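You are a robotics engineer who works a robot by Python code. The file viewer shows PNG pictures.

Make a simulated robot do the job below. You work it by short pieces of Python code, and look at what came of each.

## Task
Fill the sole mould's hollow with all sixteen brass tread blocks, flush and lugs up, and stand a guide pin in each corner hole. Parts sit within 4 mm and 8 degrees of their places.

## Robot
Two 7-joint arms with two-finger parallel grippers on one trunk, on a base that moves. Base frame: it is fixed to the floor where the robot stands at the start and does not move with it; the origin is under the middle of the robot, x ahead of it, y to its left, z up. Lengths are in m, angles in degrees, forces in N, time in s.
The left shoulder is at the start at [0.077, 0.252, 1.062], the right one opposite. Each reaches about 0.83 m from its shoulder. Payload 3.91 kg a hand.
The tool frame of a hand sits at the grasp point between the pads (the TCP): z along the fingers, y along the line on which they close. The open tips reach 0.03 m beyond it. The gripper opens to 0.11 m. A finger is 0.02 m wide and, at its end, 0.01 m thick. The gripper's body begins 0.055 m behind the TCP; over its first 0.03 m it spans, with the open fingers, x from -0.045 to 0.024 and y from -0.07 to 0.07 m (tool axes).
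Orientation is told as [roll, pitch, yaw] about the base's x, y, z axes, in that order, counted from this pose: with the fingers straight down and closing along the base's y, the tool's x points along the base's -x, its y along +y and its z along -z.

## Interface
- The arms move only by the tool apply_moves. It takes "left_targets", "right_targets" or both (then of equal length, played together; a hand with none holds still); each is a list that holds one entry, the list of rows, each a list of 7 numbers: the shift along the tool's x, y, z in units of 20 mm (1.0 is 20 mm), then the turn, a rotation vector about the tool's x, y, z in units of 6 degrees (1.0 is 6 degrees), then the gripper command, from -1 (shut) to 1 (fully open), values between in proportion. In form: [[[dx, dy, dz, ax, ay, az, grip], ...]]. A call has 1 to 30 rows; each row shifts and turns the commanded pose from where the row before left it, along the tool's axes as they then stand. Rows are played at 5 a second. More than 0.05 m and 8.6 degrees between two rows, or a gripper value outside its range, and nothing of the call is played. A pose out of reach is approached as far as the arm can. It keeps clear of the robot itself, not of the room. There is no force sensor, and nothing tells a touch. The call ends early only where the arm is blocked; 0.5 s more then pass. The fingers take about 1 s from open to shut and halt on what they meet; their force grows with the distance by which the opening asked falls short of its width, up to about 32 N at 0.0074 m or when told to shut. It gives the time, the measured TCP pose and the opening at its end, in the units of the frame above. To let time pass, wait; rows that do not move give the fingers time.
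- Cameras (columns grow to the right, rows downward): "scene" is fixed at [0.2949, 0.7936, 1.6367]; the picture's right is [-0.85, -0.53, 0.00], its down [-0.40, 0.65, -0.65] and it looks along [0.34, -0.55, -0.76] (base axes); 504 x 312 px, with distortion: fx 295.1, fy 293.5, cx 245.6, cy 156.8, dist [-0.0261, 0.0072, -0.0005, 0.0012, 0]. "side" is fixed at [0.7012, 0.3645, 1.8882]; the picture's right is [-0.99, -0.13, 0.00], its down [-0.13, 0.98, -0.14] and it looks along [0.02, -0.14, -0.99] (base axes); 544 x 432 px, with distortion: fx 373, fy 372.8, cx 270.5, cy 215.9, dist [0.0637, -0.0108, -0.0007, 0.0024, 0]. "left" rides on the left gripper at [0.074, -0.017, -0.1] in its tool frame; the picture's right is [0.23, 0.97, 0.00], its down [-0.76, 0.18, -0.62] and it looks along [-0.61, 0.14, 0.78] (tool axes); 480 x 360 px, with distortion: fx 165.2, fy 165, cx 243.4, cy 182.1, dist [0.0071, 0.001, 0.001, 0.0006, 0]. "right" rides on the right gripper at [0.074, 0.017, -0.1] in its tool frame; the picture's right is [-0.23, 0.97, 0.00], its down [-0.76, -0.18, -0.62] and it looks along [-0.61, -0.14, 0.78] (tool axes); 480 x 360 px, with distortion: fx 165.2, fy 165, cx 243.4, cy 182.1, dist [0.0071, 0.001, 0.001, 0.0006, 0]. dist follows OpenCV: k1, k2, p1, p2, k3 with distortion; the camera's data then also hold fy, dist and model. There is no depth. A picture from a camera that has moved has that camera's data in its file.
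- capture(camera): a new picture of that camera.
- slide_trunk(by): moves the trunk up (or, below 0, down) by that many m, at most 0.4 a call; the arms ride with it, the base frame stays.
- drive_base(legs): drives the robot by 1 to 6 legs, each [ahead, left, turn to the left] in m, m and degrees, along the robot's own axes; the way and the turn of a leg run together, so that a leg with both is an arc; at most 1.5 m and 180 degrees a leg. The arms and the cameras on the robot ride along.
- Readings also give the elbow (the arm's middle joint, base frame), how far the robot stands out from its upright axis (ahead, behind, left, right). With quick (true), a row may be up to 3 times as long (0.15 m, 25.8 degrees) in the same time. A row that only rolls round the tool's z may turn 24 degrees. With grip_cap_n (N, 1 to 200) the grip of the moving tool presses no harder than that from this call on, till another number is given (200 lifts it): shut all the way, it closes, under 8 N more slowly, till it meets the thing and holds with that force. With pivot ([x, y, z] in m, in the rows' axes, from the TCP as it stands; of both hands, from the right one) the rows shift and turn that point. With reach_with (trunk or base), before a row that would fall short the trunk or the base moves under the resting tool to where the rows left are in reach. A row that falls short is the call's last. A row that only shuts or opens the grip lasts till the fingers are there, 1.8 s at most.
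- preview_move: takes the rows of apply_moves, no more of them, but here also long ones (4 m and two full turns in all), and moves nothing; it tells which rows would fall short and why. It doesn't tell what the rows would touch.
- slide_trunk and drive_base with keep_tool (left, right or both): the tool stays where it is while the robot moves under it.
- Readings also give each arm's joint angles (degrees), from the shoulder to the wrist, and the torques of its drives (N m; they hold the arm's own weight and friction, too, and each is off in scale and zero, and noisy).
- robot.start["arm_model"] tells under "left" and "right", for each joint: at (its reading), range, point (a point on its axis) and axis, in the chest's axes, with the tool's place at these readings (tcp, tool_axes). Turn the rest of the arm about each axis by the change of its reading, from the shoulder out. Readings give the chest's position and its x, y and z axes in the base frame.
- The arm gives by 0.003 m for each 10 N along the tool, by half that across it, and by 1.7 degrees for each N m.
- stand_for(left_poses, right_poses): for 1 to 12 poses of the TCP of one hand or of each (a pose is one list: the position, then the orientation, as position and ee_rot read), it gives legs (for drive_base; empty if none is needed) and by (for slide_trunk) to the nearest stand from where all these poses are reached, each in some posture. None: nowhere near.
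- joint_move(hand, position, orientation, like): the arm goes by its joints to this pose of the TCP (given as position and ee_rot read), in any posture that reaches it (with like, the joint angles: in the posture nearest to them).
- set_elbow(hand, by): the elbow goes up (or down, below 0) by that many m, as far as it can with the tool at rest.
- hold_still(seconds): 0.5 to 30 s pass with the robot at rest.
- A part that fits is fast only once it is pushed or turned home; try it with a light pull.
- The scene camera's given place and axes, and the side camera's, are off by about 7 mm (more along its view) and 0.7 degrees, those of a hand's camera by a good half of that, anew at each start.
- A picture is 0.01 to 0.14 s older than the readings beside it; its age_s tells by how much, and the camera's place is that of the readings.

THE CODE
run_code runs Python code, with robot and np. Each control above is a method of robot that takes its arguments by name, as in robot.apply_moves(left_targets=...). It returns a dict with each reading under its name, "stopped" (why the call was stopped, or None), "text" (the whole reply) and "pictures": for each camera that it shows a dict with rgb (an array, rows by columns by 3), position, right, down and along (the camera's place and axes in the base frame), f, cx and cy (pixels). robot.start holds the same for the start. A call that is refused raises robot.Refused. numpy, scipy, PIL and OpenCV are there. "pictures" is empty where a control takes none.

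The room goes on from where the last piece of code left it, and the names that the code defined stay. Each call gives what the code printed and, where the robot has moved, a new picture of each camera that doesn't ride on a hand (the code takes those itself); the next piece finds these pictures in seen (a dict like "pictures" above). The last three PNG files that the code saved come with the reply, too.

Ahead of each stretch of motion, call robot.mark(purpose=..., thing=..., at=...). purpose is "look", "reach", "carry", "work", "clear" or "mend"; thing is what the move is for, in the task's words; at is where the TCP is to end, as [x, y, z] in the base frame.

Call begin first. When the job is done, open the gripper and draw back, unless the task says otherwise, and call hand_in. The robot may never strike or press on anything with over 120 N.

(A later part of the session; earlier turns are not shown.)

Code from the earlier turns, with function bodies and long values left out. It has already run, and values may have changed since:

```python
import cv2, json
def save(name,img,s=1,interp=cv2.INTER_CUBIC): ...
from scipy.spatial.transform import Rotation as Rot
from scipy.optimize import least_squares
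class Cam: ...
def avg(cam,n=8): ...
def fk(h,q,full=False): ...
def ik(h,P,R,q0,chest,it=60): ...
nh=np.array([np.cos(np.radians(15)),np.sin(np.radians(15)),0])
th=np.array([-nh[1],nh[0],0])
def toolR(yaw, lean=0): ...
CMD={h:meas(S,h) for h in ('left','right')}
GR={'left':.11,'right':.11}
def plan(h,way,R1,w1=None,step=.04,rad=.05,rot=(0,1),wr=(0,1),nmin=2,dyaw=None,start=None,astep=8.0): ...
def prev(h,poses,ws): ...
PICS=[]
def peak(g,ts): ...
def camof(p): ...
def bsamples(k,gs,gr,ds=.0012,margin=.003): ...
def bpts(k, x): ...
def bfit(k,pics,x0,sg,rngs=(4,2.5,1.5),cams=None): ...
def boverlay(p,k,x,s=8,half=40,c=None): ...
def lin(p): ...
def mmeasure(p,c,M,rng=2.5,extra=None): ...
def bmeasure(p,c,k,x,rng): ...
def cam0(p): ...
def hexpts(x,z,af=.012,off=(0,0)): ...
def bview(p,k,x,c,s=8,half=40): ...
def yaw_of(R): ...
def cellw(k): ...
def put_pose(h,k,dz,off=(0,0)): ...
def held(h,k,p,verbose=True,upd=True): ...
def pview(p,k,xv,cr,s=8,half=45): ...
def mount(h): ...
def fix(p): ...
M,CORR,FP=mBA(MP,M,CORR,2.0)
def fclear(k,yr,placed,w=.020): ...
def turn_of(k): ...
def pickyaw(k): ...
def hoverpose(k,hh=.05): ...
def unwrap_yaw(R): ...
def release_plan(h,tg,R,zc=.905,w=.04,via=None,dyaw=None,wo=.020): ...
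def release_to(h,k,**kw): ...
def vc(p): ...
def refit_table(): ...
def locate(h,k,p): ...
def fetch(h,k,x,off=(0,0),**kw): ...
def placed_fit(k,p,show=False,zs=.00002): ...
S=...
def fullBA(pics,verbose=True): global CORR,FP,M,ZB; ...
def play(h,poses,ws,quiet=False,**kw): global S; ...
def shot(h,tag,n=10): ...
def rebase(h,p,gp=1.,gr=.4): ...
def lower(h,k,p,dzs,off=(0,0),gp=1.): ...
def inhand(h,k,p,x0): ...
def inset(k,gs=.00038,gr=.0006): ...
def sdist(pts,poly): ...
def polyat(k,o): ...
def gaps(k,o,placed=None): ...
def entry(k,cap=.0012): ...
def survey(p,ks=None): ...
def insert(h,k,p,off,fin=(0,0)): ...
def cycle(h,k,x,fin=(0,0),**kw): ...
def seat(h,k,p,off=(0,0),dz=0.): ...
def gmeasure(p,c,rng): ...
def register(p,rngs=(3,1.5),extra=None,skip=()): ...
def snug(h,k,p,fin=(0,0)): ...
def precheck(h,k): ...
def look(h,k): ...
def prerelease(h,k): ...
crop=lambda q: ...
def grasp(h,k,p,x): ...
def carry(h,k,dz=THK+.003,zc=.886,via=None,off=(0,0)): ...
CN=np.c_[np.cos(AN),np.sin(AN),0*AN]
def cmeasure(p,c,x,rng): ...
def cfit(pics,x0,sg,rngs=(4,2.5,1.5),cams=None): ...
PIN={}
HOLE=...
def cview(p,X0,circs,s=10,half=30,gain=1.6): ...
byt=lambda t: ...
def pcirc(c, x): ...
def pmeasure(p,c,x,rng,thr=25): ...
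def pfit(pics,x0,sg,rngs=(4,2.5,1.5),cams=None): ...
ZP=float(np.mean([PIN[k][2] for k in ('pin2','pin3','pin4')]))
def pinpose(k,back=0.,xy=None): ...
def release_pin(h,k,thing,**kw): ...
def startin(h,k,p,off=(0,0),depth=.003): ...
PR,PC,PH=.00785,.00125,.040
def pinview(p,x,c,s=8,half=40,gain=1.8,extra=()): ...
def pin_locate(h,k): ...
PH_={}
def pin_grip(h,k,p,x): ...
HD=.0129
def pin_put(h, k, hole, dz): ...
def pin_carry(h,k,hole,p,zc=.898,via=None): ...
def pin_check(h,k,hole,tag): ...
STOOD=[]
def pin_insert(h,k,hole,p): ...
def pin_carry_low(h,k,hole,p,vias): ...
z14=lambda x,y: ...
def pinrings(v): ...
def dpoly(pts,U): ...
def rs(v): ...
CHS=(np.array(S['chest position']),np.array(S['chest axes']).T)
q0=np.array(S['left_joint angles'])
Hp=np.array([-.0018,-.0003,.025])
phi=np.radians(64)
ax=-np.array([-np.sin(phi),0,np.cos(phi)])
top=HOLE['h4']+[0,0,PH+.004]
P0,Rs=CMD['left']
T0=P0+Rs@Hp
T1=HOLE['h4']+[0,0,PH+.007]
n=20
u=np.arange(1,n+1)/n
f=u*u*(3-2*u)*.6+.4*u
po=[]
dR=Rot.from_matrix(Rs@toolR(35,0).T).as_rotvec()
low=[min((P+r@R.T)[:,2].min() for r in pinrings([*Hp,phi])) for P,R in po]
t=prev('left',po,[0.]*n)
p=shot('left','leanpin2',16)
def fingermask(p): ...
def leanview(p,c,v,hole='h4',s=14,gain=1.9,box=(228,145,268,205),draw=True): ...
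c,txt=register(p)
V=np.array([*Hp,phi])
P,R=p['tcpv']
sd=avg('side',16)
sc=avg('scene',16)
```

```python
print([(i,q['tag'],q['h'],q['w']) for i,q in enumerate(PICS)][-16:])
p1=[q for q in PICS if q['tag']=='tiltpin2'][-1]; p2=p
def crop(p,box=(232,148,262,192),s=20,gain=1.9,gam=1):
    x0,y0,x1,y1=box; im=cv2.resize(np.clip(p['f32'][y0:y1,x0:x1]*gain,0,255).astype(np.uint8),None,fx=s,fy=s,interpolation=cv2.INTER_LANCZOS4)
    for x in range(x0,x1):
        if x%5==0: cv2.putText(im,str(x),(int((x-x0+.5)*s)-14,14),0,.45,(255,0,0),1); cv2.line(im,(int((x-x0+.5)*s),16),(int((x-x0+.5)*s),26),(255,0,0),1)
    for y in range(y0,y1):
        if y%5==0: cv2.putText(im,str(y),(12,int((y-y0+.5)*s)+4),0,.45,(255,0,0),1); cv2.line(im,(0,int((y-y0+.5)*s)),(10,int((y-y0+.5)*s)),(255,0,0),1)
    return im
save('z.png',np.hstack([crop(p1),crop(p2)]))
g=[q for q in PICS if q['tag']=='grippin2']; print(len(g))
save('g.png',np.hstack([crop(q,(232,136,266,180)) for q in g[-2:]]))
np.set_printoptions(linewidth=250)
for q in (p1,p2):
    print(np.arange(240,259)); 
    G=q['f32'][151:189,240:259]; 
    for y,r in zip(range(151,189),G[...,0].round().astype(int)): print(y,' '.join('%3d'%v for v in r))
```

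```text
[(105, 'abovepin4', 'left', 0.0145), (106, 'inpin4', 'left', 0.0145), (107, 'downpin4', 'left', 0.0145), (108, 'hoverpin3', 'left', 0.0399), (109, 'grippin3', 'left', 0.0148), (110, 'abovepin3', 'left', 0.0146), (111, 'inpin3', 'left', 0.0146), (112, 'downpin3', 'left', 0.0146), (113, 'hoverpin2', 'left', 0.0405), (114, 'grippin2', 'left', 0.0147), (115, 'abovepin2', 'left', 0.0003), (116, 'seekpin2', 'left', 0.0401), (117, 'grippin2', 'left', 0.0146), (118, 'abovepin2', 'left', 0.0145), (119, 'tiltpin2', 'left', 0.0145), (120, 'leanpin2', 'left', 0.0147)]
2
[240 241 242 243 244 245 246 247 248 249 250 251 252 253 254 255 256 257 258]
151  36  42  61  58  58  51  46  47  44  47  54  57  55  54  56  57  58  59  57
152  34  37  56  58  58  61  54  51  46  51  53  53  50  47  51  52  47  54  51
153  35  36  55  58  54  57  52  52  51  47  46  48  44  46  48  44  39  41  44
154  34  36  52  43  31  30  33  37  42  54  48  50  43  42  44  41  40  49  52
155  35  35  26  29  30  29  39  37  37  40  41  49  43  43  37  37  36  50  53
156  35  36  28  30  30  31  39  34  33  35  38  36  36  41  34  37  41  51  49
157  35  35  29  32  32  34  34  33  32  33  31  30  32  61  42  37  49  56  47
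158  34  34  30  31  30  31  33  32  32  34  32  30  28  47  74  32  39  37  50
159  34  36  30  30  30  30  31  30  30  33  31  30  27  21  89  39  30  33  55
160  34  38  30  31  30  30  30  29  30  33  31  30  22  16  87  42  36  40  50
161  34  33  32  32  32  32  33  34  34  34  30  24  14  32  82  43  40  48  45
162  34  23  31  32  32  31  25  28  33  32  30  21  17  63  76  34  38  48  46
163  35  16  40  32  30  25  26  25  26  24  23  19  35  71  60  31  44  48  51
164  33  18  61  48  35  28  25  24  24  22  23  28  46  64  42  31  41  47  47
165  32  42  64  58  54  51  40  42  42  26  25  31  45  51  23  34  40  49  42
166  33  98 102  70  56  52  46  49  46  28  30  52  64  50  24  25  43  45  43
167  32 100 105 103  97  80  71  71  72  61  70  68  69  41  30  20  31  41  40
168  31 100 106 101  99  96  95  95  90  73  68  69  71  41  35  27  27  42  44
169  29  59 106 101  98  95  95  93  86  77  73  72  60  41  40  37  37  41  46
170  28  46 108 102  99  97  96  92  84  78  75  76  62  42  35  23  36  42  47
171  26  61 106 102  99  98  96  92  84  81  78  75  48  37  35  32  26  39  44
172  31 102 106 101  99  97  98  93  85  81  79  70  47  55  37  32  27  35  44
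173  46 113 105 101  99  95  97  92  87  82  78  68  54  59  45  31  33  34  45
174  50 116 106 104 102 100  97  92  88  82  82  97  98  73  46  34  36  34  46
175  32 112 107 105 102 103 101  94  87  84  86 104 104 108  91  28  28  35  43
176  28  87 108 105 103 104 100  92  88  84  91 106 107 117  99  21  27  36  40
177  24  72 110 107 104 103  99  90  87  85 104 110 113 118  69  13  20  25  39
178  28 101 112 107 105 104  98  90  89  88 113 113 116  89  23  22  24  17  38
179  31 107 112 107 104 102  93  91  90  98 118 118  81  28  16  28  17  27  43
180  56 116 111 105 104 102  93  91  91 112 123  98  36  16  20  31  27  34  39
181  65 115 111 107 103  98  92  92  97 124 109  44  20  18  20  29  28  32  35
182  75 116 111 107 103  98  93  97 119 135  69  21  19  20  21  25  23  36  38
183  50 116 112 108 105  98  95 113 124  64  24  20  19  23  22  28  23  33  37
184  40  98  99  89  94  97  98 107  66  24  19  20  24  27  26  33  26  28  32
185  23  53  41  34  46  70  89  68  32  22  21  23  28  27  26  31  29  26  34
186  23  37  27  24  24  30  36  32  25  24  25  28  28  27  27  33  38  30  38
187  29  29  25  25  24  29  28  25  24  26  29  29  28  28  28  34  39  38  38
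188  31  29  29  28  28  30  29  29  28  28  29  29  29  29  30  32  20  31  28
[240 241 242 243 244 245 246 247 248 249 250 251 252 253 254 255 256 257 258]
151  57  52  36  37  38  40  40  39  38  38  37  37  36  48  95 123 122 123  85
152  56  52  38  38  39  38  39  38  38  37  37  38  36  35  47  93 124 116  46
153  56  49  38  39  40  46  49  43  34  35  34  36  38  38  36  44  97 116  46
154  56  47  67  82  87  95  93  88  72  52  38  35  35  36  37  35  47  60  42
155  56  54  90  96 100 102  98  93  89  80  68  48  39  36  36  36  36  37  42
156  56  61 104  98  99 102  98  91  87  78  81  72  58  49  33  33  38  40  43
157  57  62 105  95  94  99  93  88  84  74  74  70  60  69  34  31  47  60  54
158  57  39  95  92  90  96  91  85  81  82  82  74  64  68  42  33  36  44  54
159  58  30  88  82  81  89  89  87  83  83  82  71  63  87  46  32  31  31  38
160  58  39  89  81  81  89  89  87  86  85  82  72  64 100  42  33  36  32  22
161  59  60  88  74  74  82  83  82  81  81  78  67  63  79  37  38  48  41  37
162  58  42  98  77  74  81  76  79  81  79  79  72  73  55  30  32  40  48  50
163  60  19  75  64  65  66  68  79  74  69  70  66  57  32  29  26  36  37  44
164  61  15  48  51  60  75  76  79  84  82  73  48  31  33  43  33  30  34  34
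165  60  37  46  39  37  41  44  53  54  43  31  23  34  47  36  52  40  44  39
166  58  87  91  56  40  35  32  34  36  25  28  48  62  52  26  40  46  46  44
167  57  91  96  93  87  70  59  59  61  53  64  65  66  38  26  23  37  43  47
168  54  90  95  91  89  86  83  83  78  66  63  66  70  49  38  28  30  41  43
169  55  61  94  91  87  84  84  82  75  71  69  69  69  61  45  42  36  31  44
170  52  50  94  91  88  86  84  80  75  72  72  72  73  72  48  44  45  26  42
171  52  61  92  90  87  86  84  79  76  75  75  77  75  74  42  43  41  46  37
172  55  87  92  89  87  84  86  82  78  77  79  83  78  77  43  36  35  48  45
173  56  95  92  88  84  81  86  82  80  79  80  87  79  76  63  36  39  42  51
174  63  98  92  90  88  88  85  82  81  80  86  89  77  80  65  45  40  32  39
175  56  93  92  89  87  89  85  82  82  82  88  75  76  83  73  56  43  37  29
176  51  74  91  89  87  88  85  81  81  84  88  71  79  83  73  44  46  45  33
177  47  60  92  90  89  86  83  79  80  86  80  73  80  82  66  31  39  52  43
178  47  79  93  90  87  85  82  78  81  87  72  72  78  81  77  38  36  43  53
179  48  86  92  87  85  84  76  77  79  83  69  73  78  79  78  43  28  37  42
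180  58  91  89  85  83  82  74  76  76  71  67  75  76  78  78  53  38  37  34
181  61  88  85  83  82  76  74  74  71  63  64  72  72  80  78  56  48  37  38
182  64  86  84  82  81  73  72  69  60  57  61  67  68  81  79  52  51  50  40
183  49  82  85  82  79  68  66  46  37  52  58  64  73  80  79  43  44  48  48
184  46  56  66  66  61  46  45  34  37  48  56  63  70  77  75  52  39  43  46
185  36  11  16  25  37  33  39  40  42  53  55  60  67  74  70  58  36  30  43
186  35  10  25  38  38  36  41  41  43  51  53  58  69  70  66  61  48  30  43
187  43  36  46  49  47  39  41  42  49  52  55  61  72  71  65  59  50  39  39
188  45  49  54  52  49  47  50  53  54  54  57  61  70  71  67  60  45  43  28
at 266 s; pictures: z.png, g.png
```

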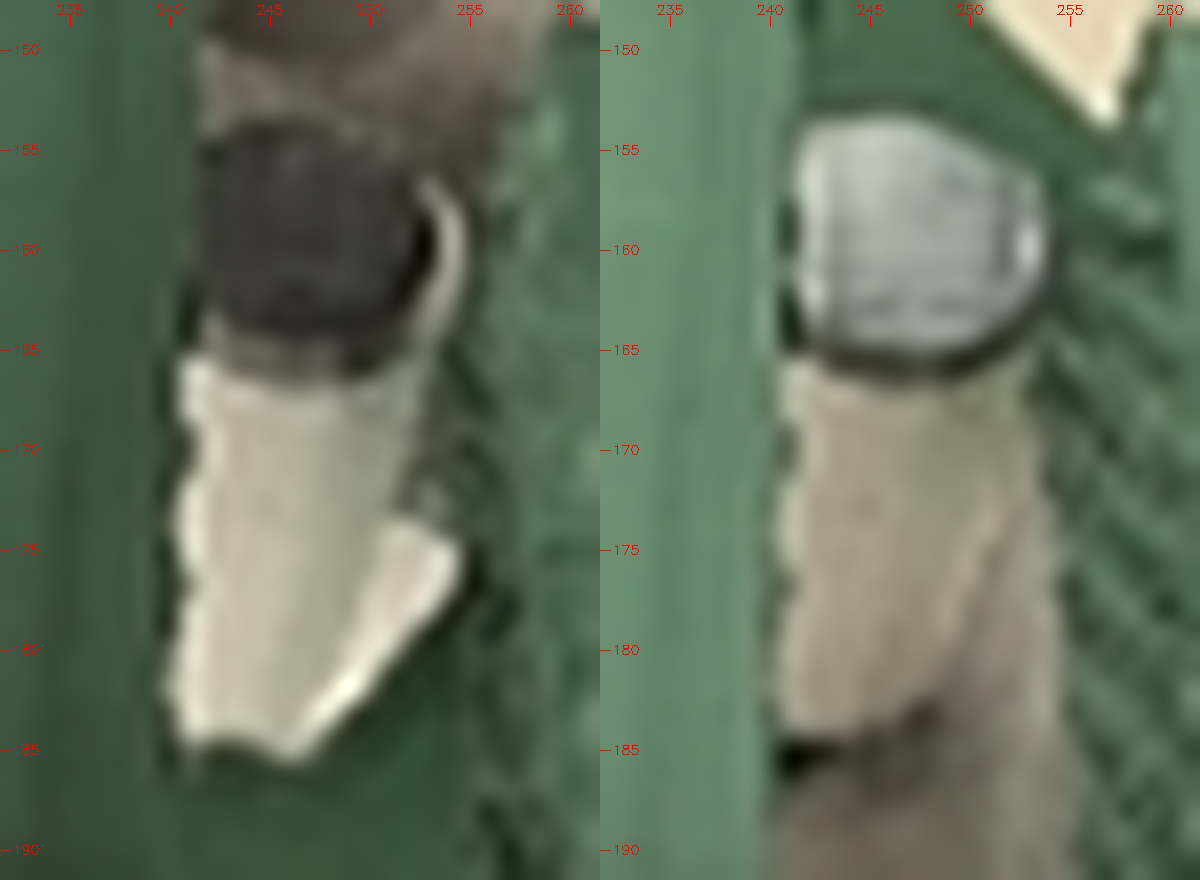

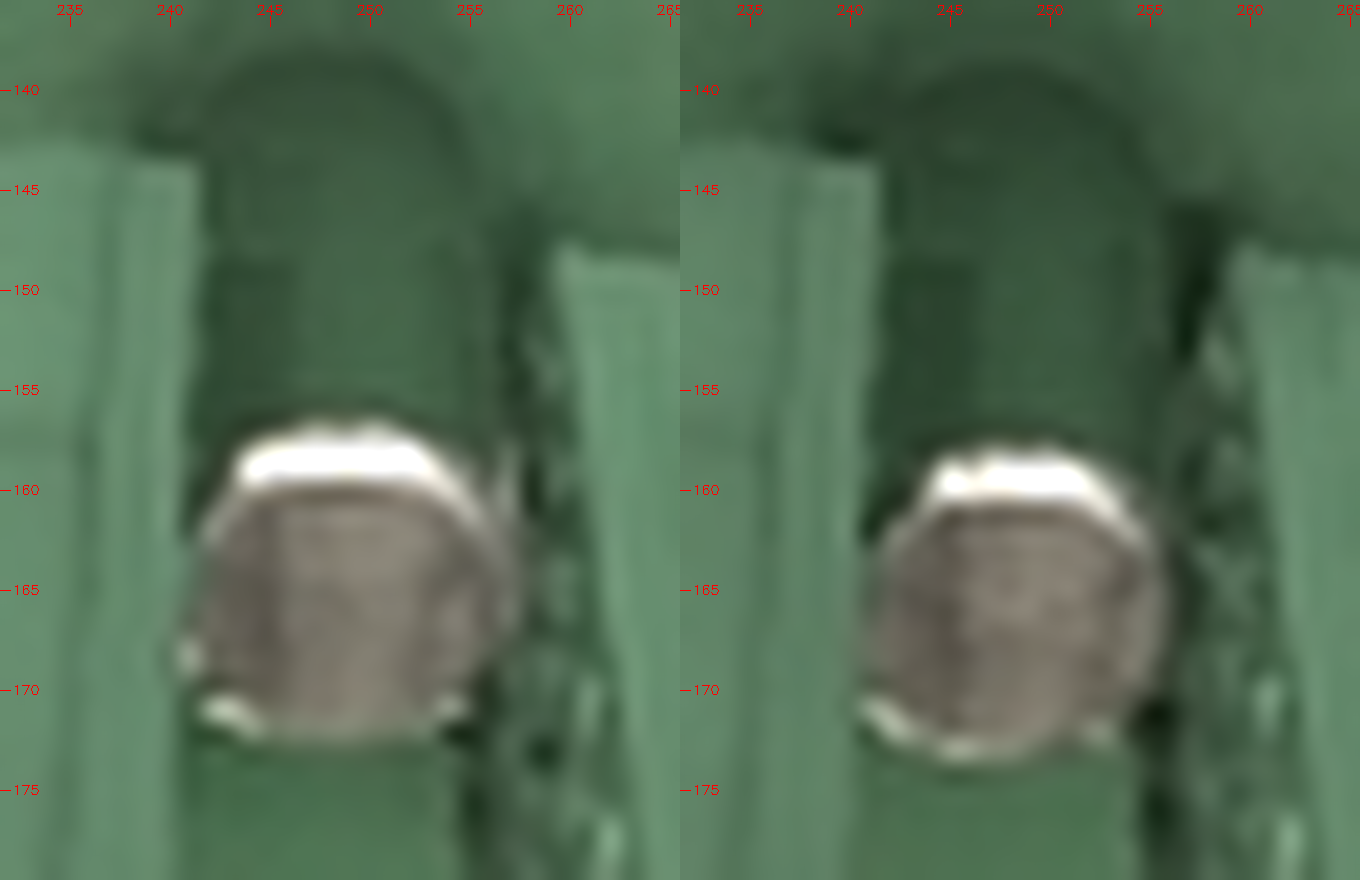

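```python
A_=np.linspace(0,2*np.pi,720,endpoint=False); C7=np.c_[np.cos(A_),np.sin(A_)]
def paxis(v): return np.array([-np.sin(v[3])*np.cos(v[4]),np.sin(v[4]),np.cos(v[3])*np.cos(v[4])])
def pinrings5(v,C=C7):
    a=paxis(v); e1=np.array([0,1.,0]); e1=e1-a*(a@e1); e1/=np.linalg.norm(e1); e2=np.cross(a,e1); ring=C[:,:1]*e1+C[:,1:2]*e2; T_=np.array(v[:3])
    return [T_+ring*(PR-PC),T_+a*PC+ring*PR,T_+a*(PH-PC)+ring*PR,T_+a*PH+ring*(PR-PC)]
E0=np.array([(242,154.0),(244,153.6),(246,153.45),(248,153.8),(250,154.9),(252,156.1),(252.8,158),(253.1,159.5),(252.7,161.5),(251.8,163),(250,164.3),(248,164.7),(246,164.6),(244,164.2),(243,163.8)])
E1=np.array([(241,165.2),(242,165.5),(243,166.1),(244,166.4),(246,166.7),(248,166.8),(250,166.4),(252,165.4),(254.7,159.5),(254.6,161.5),(253.8,163.7)])
ES=np.array([(252.6,168),(251.9,170.5),(250.6,174.5),(249.8,177),(248.9,179.5),(248.4,181),(241,184.3),(242,184.5),(243,184.4),(244,184.2),(245,183.8),(246,183.4),(247,182.7),(248,181.6)])
P,R=p2['tcpv']; c=camof(p2)
def sd_(U,pts):
    H=cv2.convexHull((U*100).astype(np.float32)); return np.array([cv2.pointPolygonTest(H,(float(a*100),float(b*100)),True)/100 for a,b in pts])
def res(v):
    rs=[c.proj(P+r@R.T) for r in pinrings5(v)]
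    return np.r_[sd_(rs[0],E0),sd_(rs[1],E1),sd_(np.vstack(rs),ES)]
for zf in (None,.020,.023,.026,.029,.032,.035):
    def rr(u):
        v=u*[.001,.001,.001,np.pi/180,np.pi/180]; return np.r_[res(v)/.25,0 if zf is None else (v[2]-zf)/.00005]
    r=least_squares(rr,np.array([-1.8,-.3,25,64,0.1]),diff_step=None,x_scale=1,method='lm',jac=lambda u:np.stack([(rr(u+.05*e)-rr(u-.05*e))/.1 for e in np.eye(5)],1))
    v=r.x*[.001,.001,.001,np.pi/180,np.pi/180]
    print(zf,r.x.round(2),'cost',round(r.cost,1),'foot-hole',((P+R@(v[:3]+paxis(v)*PH)-HOLE['h4'])*1000).round(1))
    if zf is None: print(res(v).round(2)); V5=v
print([ (k,(PH_[k][0]*1000).round(2)) for k in PH_])
```

```text
None [-4.16 -0.3  30.86 65.29  5.04] cost 10.1 foot-hole [-4.   0.4  1.6]
[-0.34  0.03  0.09  0.15  0.38 -0.02  0.25  0.25  0.25  0.12  0.05  0.19  0.29  0.19  0.12 -0.29  0.01 -0.08 -0.02  0.07 -0.04 -0.1  -0.15 -0.36 -0.25 -0.3  -0.17 -0.23 -0.14 -0.1   0.04  0.02 -0.06 -0.13 -0.02  0.05  0.17  0.11  0.1   0.07]
0.02 [ 2.33 -2.36 20.03 63.06  5.09] cost 81.0 foot-hole [ 0.7  3.6 12.2]
0.023 [ 0.54 -1.78 23.02 63.67  5.06] cost 46.2 foot-hole [-0.6  2.7  9.2]
0.026 [-1.25 -1.21 26.01 64.29  5.04] cost 23.5 foot-hole [-1.9  1.8  6.3]
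0.029 [-3.05 -0.64 29.01 64.91  5.04] cost 12.0 foot-hole [-3.2  0.9  3.4]
0.032 [-4.85 -0.09 32.   65.53  5.05] cost 10.8 foot-hole [-4.5  0.   0.4]
0.035 [-6.65  0.46 34.99 66.16  5.06] cost 19.1 foot-hole [-5.8 -0.9 -2.5]
[('pin4', array([ 0.56, -0.19, 10.25])), ('pin3', array([-0.78, -0.04, 11.27])), ('pin2', array([-0.21, -0.27, 11.47]))]
at 266 s; pictures: none, as the robot has not moved
```

```python
V5=np.array([-.0032,-.0006,.0293,np.radians(65.0),np.radians(5.0)])
Hp=V5[:3]; ax=-paxis(V5); RL=toolR(55,-64); v=RL@ax; k_=np.cross(v,[0,0,1.]); RL=Rot.from_rotvec(k_/np.linalg.norm(k_)*np.arcsin(np.linalg.norm(k_))).as_matrix()@RL; print(RL@ax)
def lput(dz): return (HOLE['h4']+[0,0,dz+PH]-RL@Hp,RL)
rebase('left',p2); P0,Rs=CMD['left']; F0=P0+Rs@(Hp-ax*PH); F1=HOLE['h4']+[0,0,.003]; print((F0-F1)*1000)
rv=Rot.from_matrix(Rs.T@RL).as_rotvec(); po=[]
for f in (.15,.45,.75,.93,1.):
    R=Rs@Rot.from_rotvec(rv*f).as_matrix(); F=F0+(F1-F0)*f; po.append((F-R@(Hp-ax*PH),R))
t=prev('left',po,[0.]*5); print(t); assert 'every row' in t
robot.mark(purpose='carry',thing='guide pin',at=lput(-HD)[0].round(4).tolist()); play('left',po,[0.]*5)
def lcheck(tag):
    p=shot('left',tag,16); p['extra']=fingermask(p); c,txt=register(p); print(txt); print(vc(p)); P,R=p['tcpv']
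    print('foot vs hole',((P+R@(Hp-ax*PH)-HOLE['h4'])*1000).round(2),'tilt',np.degrees(R@ax)[:2].round(2),'w',p['w'],'tq',p['tq'])
    box=(232,148,262,192); s=20; raw=crop(p,box,s); im=raw.copy(); rs=pinrings5(V5,CN[:,:2])
    for U,col in [(c.proj(P+rs[0]@R.T),(255,0,0)),(c.proj(P+rs[1]@R.T),(255,120,0)),(c.proj(P+rs[2]@R.T),(0,255,255)),(c.proj(HOLE['h4']+M[7]*CN),(255,255,0))]:
        for q in (U-box[:2]+.5)*s-.5: cv2.circle(im,(int(round(q[0])),int(round(q[1]))),2,col,-1)
    save('z.png',np.hstack([raw,im])); return p
p=lcheck('truepin2')
```

```text
[ 0. -0.  1.]
[-3.36909017  0.84700006  0.11921841]
every row is in reach
left t 267.3 rows 5 pos [0.4977 0.3548 0.8791] err mm [ 0.  -0.7 -0.4] rot err [ 0.1 -0.1 -0.2] w 0.0147 q [91, 57, -70, 114, -43, 85, -92] stopped None
reg n [0, 0, 26, 72, 0, 37] res 0.12 gapres 0.36 vis-read mm [-0.1 -0.2 -0.3] deg [-0.05 -0.02  0.07]
truepin2 vis-cmd mm [-0.26 -0.6  -0.21] deg [-0.05 -0.15 -0.06]
foot vs hole [-0.14 -0.63  2.77] tilt [-0.15  0.05] w 0.0147 tq [12.2   5.15  7.23  1.51  0.84 -0.03  0.08]
at 267 s; pictures: scene, side, z.png
```

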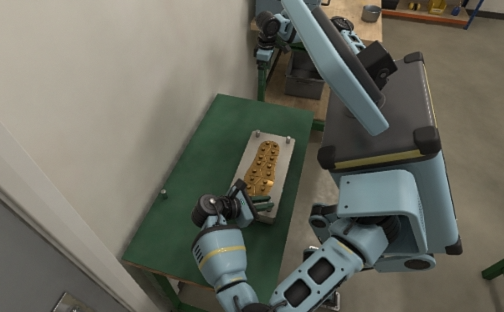

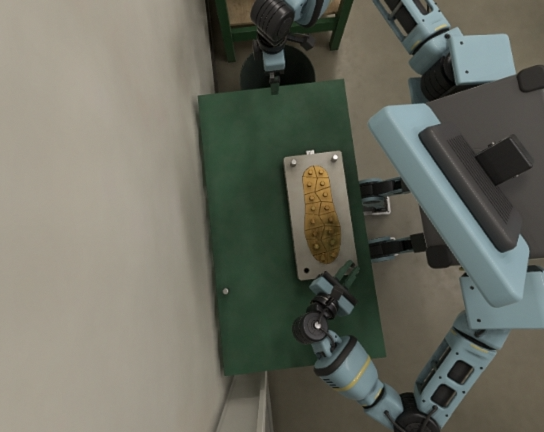

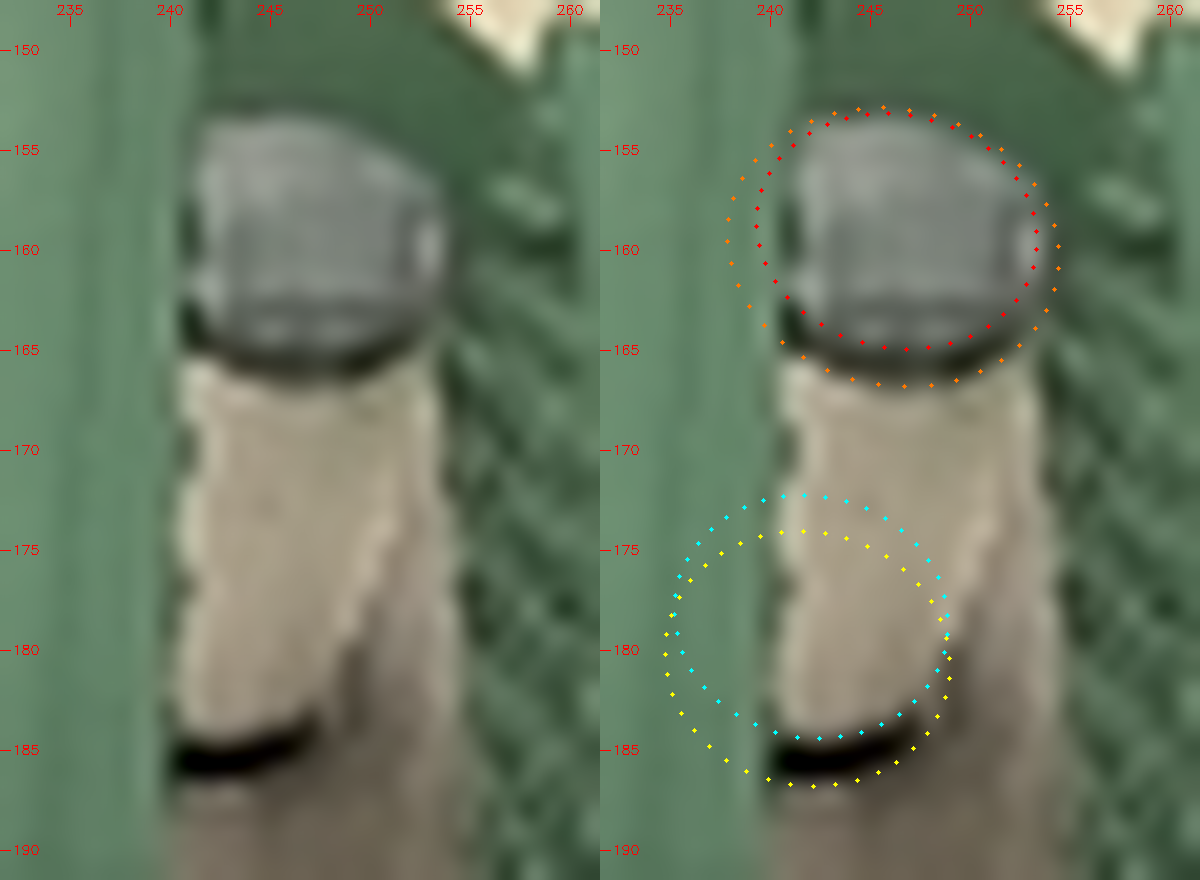

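```python
rebase('left',p,.85); po=[lput(z) for z in (.002,.0006,-.001,-.003,-.0045)]; play('left',po,[0.]*5)
p=lcheck('inpin2')
```

```text
left t 268.5 rows 5 pos [0.497  0.355  0.8728] err mm [-0.7 -0.5  0.8] rot err [ 0.1 -0.1 -0.2] w 0.0148 q [90, 56, -70, 113, -43, 85, -93] stopped None
reg n [0, 0, 27, 70, 0, 30] res 0.10 gapres 0.39 vis-read mm [ 0.3  0.3 -0.5] deg [ 0.02 -0.05  0.04]
inpin2 vis-cmd mm [0.29 0.38 0.12] deg [ 0.02 -0.16 -0.03]
foot vs hole [ 0.44  0.4  -4.42] tilt [-0.16 -0.02] w 0.0148 tq [12.13  4.44  7.24  1.87  0.99  0.19  0.01]
at 269 s; pictures: scene, side, z.png
```

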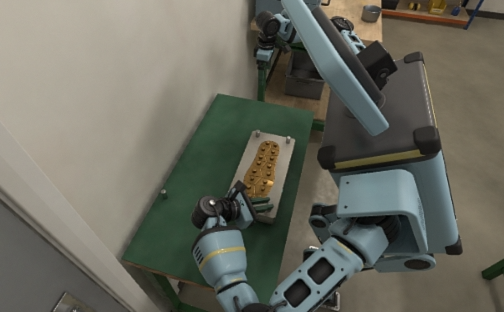

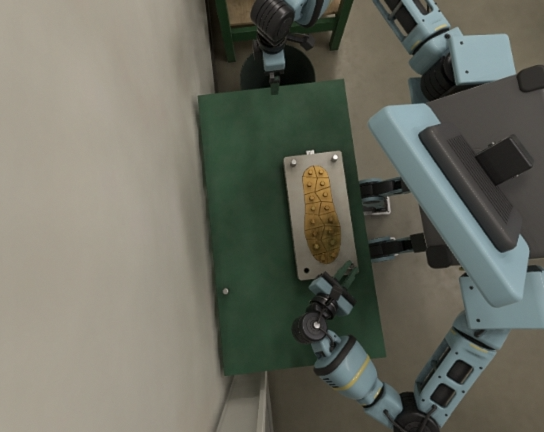

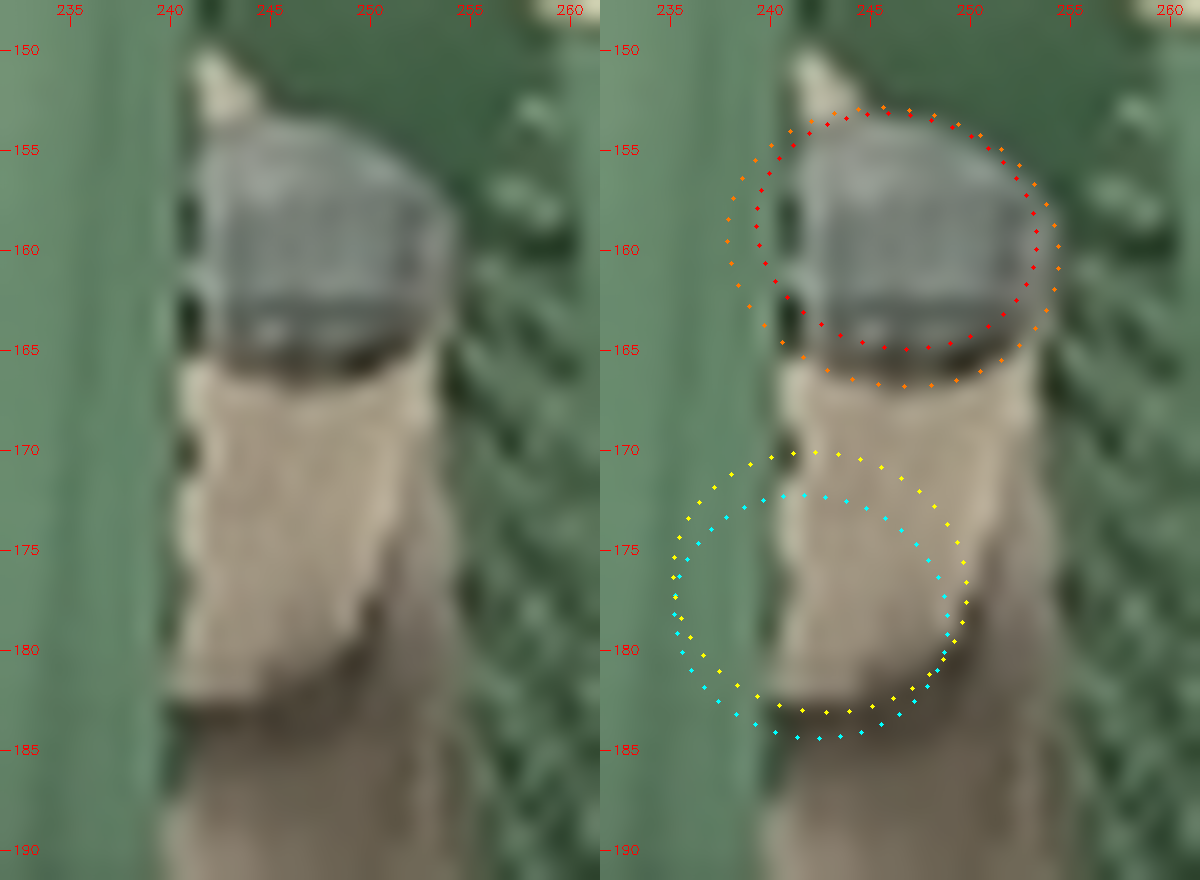

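```python
Pf,Rf=lput(-HD); B=np.array([[x,y,z] for x in (-.045,.024) for y in (-.07,.07) for z in (-.055,-.085)])@Rf.T+Pf
print(np.c_[B@nh,B@th,B[:,2]].round(3))
rebase('left',p,.5); po=[lput(z) for z in (-.007,-.0098,-.0118,-HD)]; play('left',po,[0.]*4)
p=lcheck('downpin2')
```

```text
[[0.671 0.204 0.852]
 [0.691 0.223 0.865]
 [0.582 0.311 0.84 ]
 [0.602 0.329 0.853]
 [0.645 0.19  0.915]
 [0.666 0.208 0.927]
 [0.556 0.296 0.902]
 [0.576 0.315 0.915]]
left t 269.6 rows 4 pos [0.4966 0.3547 0.8658] err mm [-1.1 -0.8  2.2] rot err [-0.2  0.1 -0.1] w 0.0148 q [91, 56, -71, 112, -43, 85, -94] stopped None
reg n [0, 0, 23, 68, 0, 31] res 0.12 gapres 0.32 vis-read mm [ 0.6  0.3 -0.8] deg [-0.   -0.09  0.01]
downpin2 vis-cmd mm [-0.11  0.27  1.91] deg [-0.13 -0.04 -0.03]
foot vs hole [ -0.09   0.15 -10.95] tilt [-0.04  0.13] w 0.0148 tq [11.89  4.44  5.9   0.88  0.18 -0.01  0.07]
at 270 s; pictures: scene, side, z.png
```

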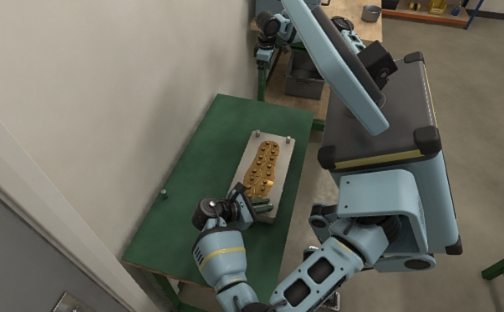

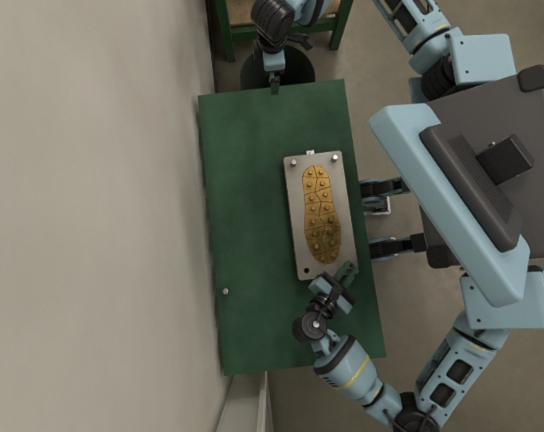

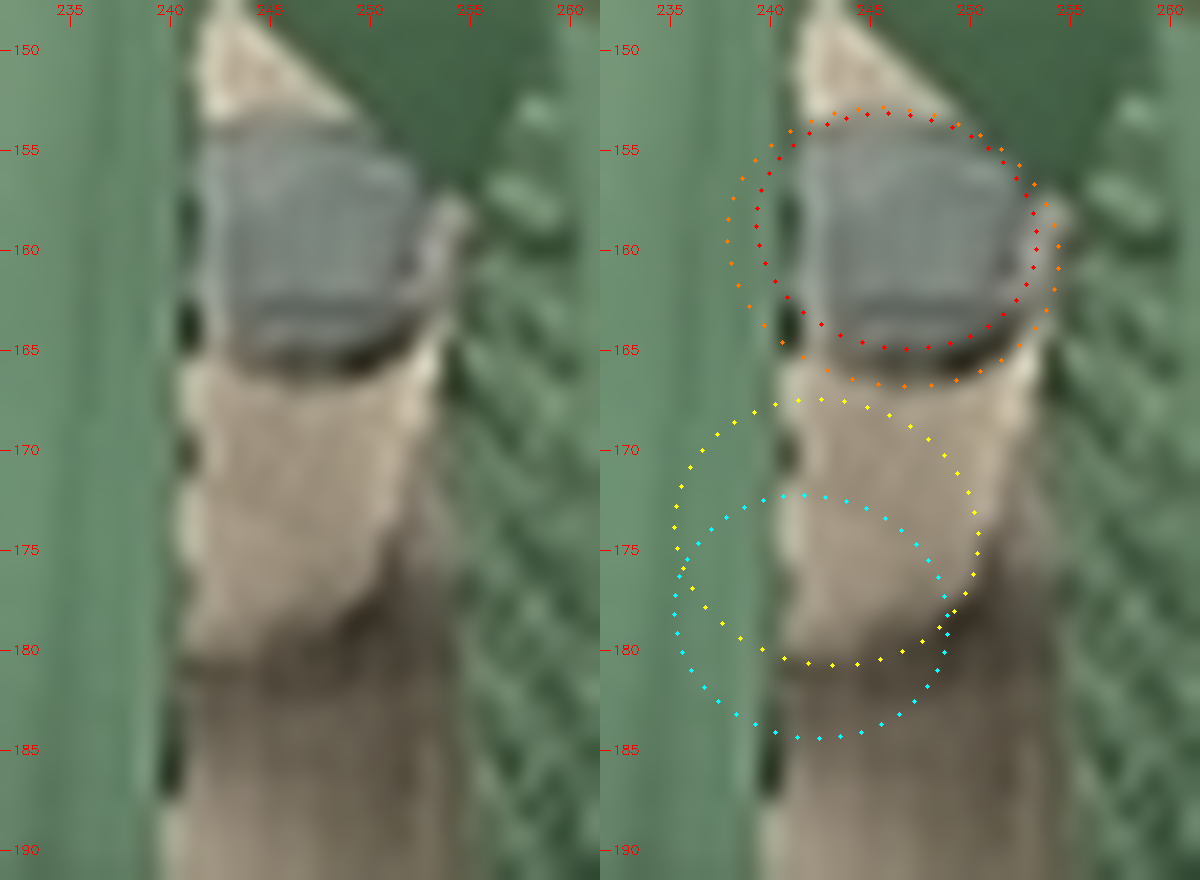

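```python
def handpts(P,R,w):
    F=[[x,s*(w/2+y),z] for x in (-.01,.01) for s in (-1,1) for y in (0,.012) for z in (.03,-.055)]
    Bd=[[x,y,z] for x in (-.045,.024) for y in (-.07,.07) for z in (-.055,-.085)]+[[x,y,z] for x in (-.06,.1) for y in (-.07,.07) for z in (-.1,-.22)]
    return np.array(F)@R.T+P,np.array(Bd)@R.T+P
tg,R=pinpose('pin1',.048)
po,ws,p2,w2=release_plan('left',tg,R,zc=.912,wo=.028,dyaw=-40)
P1=po[-1][0]; g=GR['left']; GR['left']=.028
p2,w2=plan('left',[P1-po[-1][1][:,2]*.02+[0,0,.03],np.r_[(tg-R[:,2]*.03)[:2],.912],tg],R,.04,rad=.05,rot=(.03,.82),wr=(.15,.8),dyaw=-40,start=po[-1]); GR['left']=g
q=np.array(S['left_joint angles']); CHS=(np.array(S['chest position']),np.array(S['chest axes']).T)
ex=[(tg+R[:,2]*z,R) for z in (.025,.048)]
for (P,Rr),w in zip(po+p2+ex,ws+w2+[.03]*2):
    F,Bd=handpts(P,Rr,w); q,e,mg=ik('left',P,Rr,q,CHS)
    print(np.round([P@nh,P@th,P[2]],3),'w',round(w,3),'finger minz %.3f maxn %.3f | body minz %.3f maxn %.3f'%(F[:,2].min(),(F@nh).max(),Bd[:,2].min(),(Bd@nh).max()),q.round(0),round(mg))
print(prev('left',po+p2+ex,ws+w2+[.03]*2))
PH_['pin1']=(np.array([0,0,.012]),R.T@np.array([0,0,1.]))
for dz in (.03,.003,-HD):
    P,Rr=pin_put('left','pin1','h3',dz); q,e,mg=ik('left',P,Rr,q,CHS); print('h3',dz,q.round(0),round(mg))
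```

```text
[0.573 0.215 0.864] w 0.028 finger minz 0.840 maxn 0.630 | body minz 0.840 maxn 0.787 [ 96.  57. -78. 112. -41.  83. -97.] 32
[0.577 0.218 0.866] w 0.028 finger minz 0.842 maxn 0.634 | body minz 0.843 maxn 0.791 [ 99.  57. -81. 111. -40.  83. -98.] 32
[0.585 0.226 0.871] w 0.028 finger minz 0.847 maxn 0.642 | body minz 0.848 maxn 0.800 [ 101.   58.  -83.  109.  -39.   84. -100.] 31
[0.587 0.228 0.879] w 0.028 finger minz 0.855 maxn 0.645 | body minz 0.855 maxn 0.802 [ 103.   58.  -84.  109.  -37.   84. -100.] 31
[0.595 0.232 0.893] w 0.028 finger minz 0.867 maxn 0.652 | body minz 0.875 maxn 0.810 [108.  57. -86. 109. -39.  86. -98.] 29
[0.614 0.236 0.905] w 0.028 finger minz 0.877 maxn 0.669 | body minz 0.896 maxn 0.825 [116.  55. -89. 107. -41.  89. -98.] 26
[0.636 0.236 0.909] w 0.029 finger minz 0.880 maxn 0.689 | body minz 0.910 maxn 0.841 [ 121.   52.  -92.  104.  -45.   90. -100.] 25
[0.659 0.235 0.91 ] w 0.03 finger minz 0.879 maxn 0.708 | body minz 0.920 maxn 0.853 [ 125.   48.  -95.  101.  -49.   92. -102.] 23
[0.681 0.234 0.91 ] w 0.031 finger minz 0.878 maxn 0.726 | body minz 0.929 maxn 0.861 [ 128.   45.  -96.   99.  -54.   92. -104.] 23
[0.704 0.233 0.911] w 0.033 finger minz 0.878 maxn 0.744 | body minz 0.938 maxn 0.865 [ 130.   42.  -97.   97.  -59.   92. -107.] 23
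[0.727 0.232 0.911] w 0.034 finger minz 0.878 maxn 0.760 | body minz 0.946 maxn 0.866 [ 131.   40.  -98.   95.  -65.   92. -109.] 23
[0.749 0.232 0.911] w 0.035 finger minz 0.879 maxn 0.776 | body minz 0.954 maxn 0.864 [ 132.   38.  -97.   94.  -71.   91. -112.] 24
[0.772 0.231 0.911] w 0.036 finger minz 0.880 maxn 0.791 | body minz 0.961 maxn 0.860 [ 132.   37.  -97.   94.  -78.   89. -114.] 26
[0.795 0.23  0.911] w 0.038 finger minz 0.880 maxn 0.810 | body minz 0.964 maxn 0.859 [ 131.   36.  -96.   93.  -85.   87. -117.] 28
[0.817 0.229 0.911] w 0.039 finger minz 0.880 maxn 0.834 | body minz 0.961 maxn 0.865 [ 130.   36.  -94.   93.  -92.   85. -119.] 30
[0.84  0.228 0.911] w 0.04 finger minz 0.880 maxn 0.859 | body minz 0.957 maxn 0.871 [ 129.   36.  -94.   93.  -99.   81. -121.] 34
[0.862 0.227 0.908] w 0.04 finger minz 0.876 maxn 0.881 | body minz 0.952 maxn 0.889 [ 128.   34.  -94.   89. -100.   79. -124.] 36
[0.881 0.226 0.896] w 0.04 finger minz 0.864 maxn 0.900 | body minz 0.941 maxn 0.907 [ 126.   32.  -94.   84. -101.   78. -127.] 37
[0.887 0.226 0.881] w 0.04 finger minz 0.850 maxn 0.906 | body minz 0.926 maxn 0.913 [ 125.   31.  -94.   82. -101.   76. -128.] 39
[0.889 0.226 0.875] w 0.04 finger minz 0.843 maxn 0.908 | body minz 0.920 maxn 0.915 [ 125.   31.  -95.   81. -102.   76. -128.] 39
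[0.897 0.226 0.851] w 0.03 finger minz 0.820 maxn 0.915 | body minz 0.896 maxn 0.923 [ 122.   30.  -95.   79. -103.   73. -129.] 42
[0.904 0.226 0.829] w 0.03 finger minz 0.798 maxn 0.923 | body minz 0.874 maxn 0.930 [ 120.   28.  -96.   76. -104.   71. -130.] 42
every row is in reach
h3 0.03 [ 131.   43.  -95.  131. -103.   86.  -91.] 13
h3 0.003 [ 128.   43.  -97.  132. -107.   85.  -90.] 12
h3 -0.0129 [ 126.   43.  -98.  131. -110.   84.  -90.] 13
at 270 s; pictures: scene, side
```

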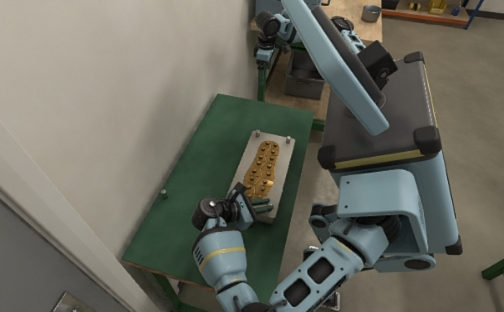

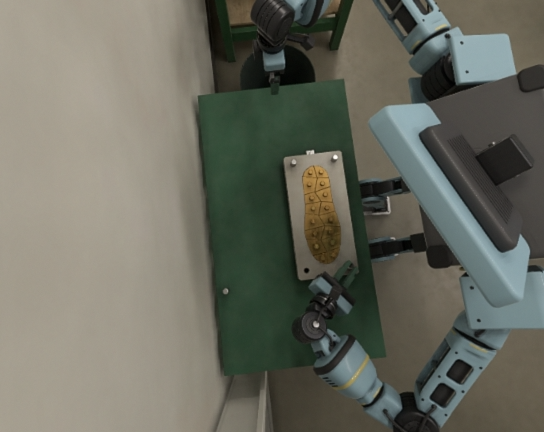

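```python
STOOD.append('h4')
robot.mark(purpose='clear',thing='guide pin',at=po[-1][0].round(4).tolist()); play('left',po[:1],ws[:1])
robot.mark(purpose='reach',thing='guide pin',at=pinpose('pin1')[0].round(4).tolist()); play('left',po[1:]+p2,ws[1:]+w2)
p=shot('left','hoverpin1'); save('l.png',p['rgb'],2)
sd=avg('side',8); save('s.png',np.clip(sd['f32'][140:320,200:390]*1.3,0,255).astype(np.uint8),5)
```

```text
left t 270.4 rows 1 pos [0.4967 0.3547 0.8642] err mm [-1.  -0.8  0.6] rot err [-0.2  0.1  0. ] w 0.0275 q [90, 56, -71, 112, -44, 85, -95] stopped None
left t 274.9 rows 19 pos [0.7994 0.4462 0.8764] err mm [-0.7 -2.3  1.3] rot err [0.2 0.1 0.1] w 0.0405 q [117, 31, -82, 82, -109, 83, -130] stopped None
at 275 s; pictures: scene, side, l.png, s.png
```

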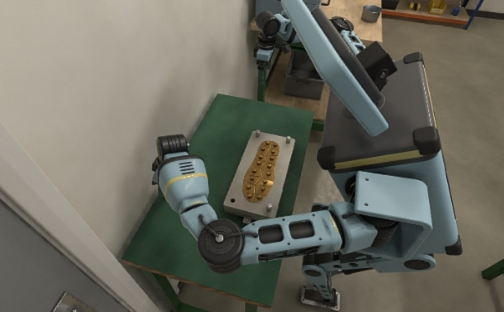

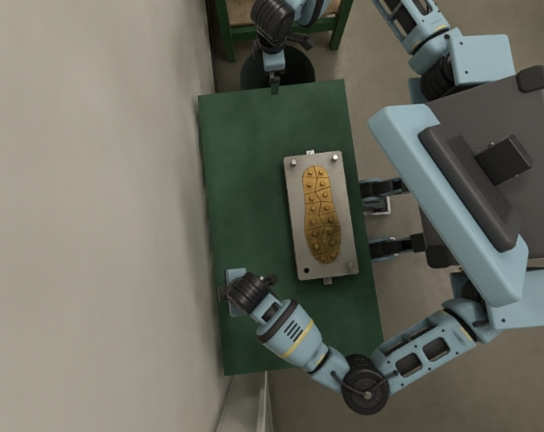

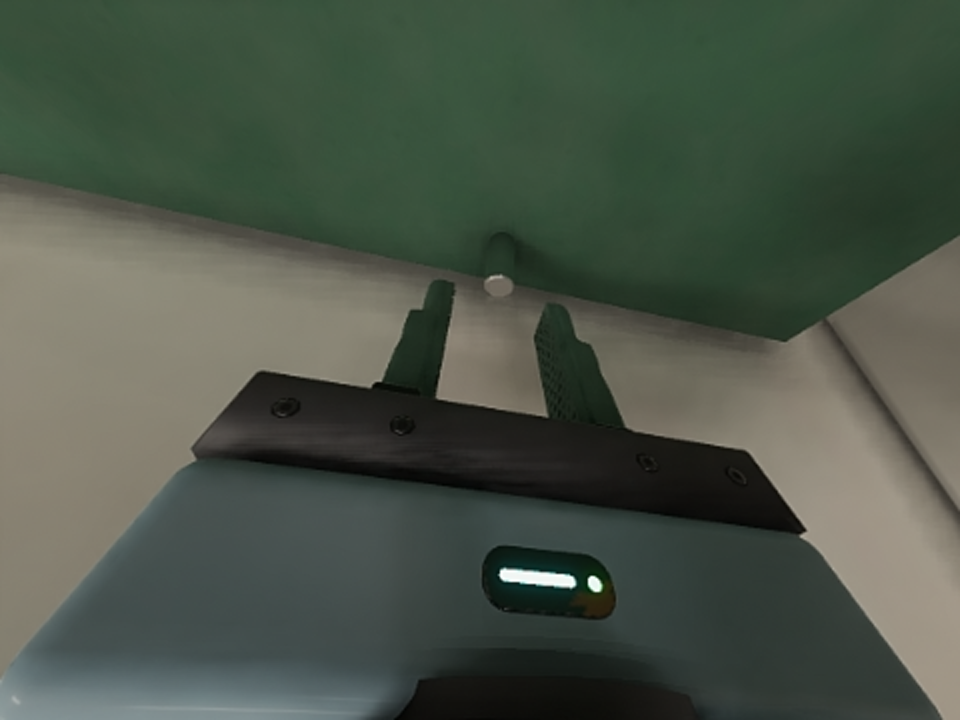

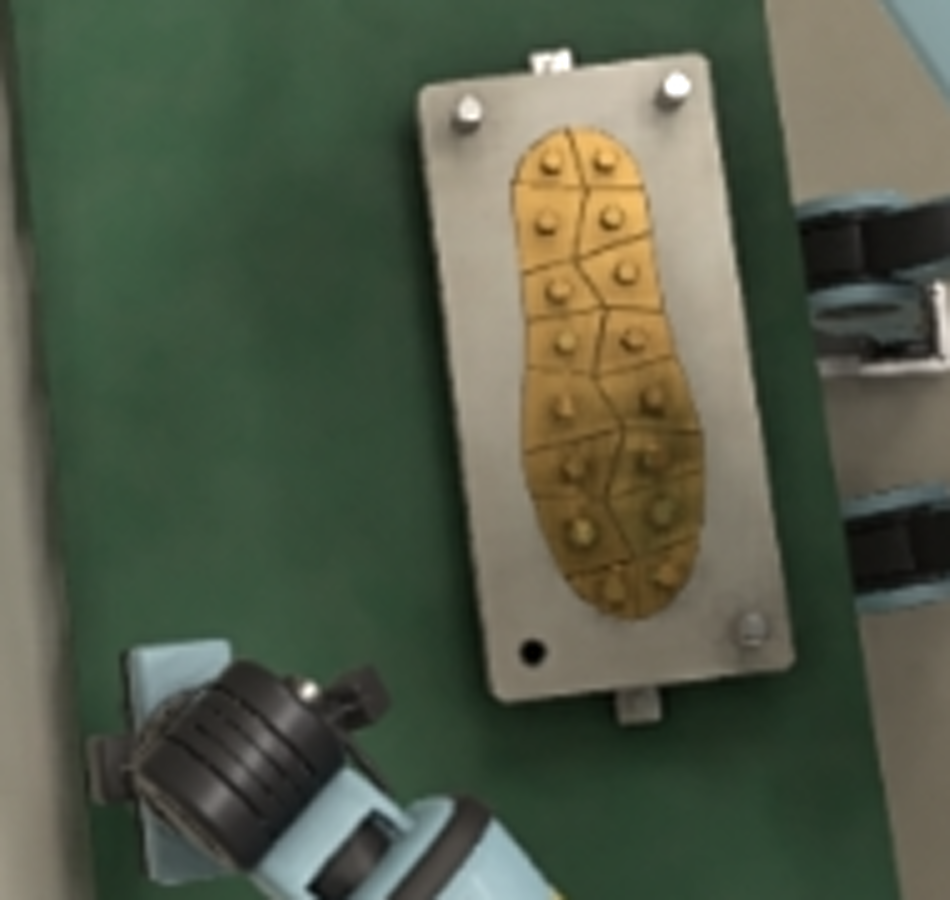

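```python
c=camof(p); p['tcpv']=p['tcp']
x,e=pfit([p],np.r_[PIN['pin1'][:2],ZP,PR,PC],[.003,.003,.00002,.0002,.0001],cams=[c])
print(x.round(5),((x[:2]-PIN['pin1'][:2])*1000).round(2),len(e[0]),np.median(np.abs(e[0])).round(2)); save('h.png',pinview(p,x,c))
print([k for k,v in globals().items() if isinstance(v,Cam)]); print([m for m in dir(c) if not m.startswith('_')])
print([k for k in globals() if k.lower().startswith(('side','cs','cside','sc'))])
save('s.png',np.clip(sd['f32'][260:325,205:285]*1.6,0,255).astype(np.uint8),12)
sc=avg('scene',8); save('c.png',np.clip(sc['f32'][120:210,125:215]*1.5,0,255).astype(np.uint8),10)
```

```text
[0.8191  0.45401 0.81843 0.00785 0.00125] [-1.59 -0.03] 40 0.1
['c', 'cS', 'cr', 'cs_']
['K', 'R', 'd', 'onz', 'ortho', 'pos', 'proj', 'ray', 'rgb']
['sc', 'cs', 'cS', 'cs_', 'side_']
at 275 s; pictures: h.png, s.png, c.png
```

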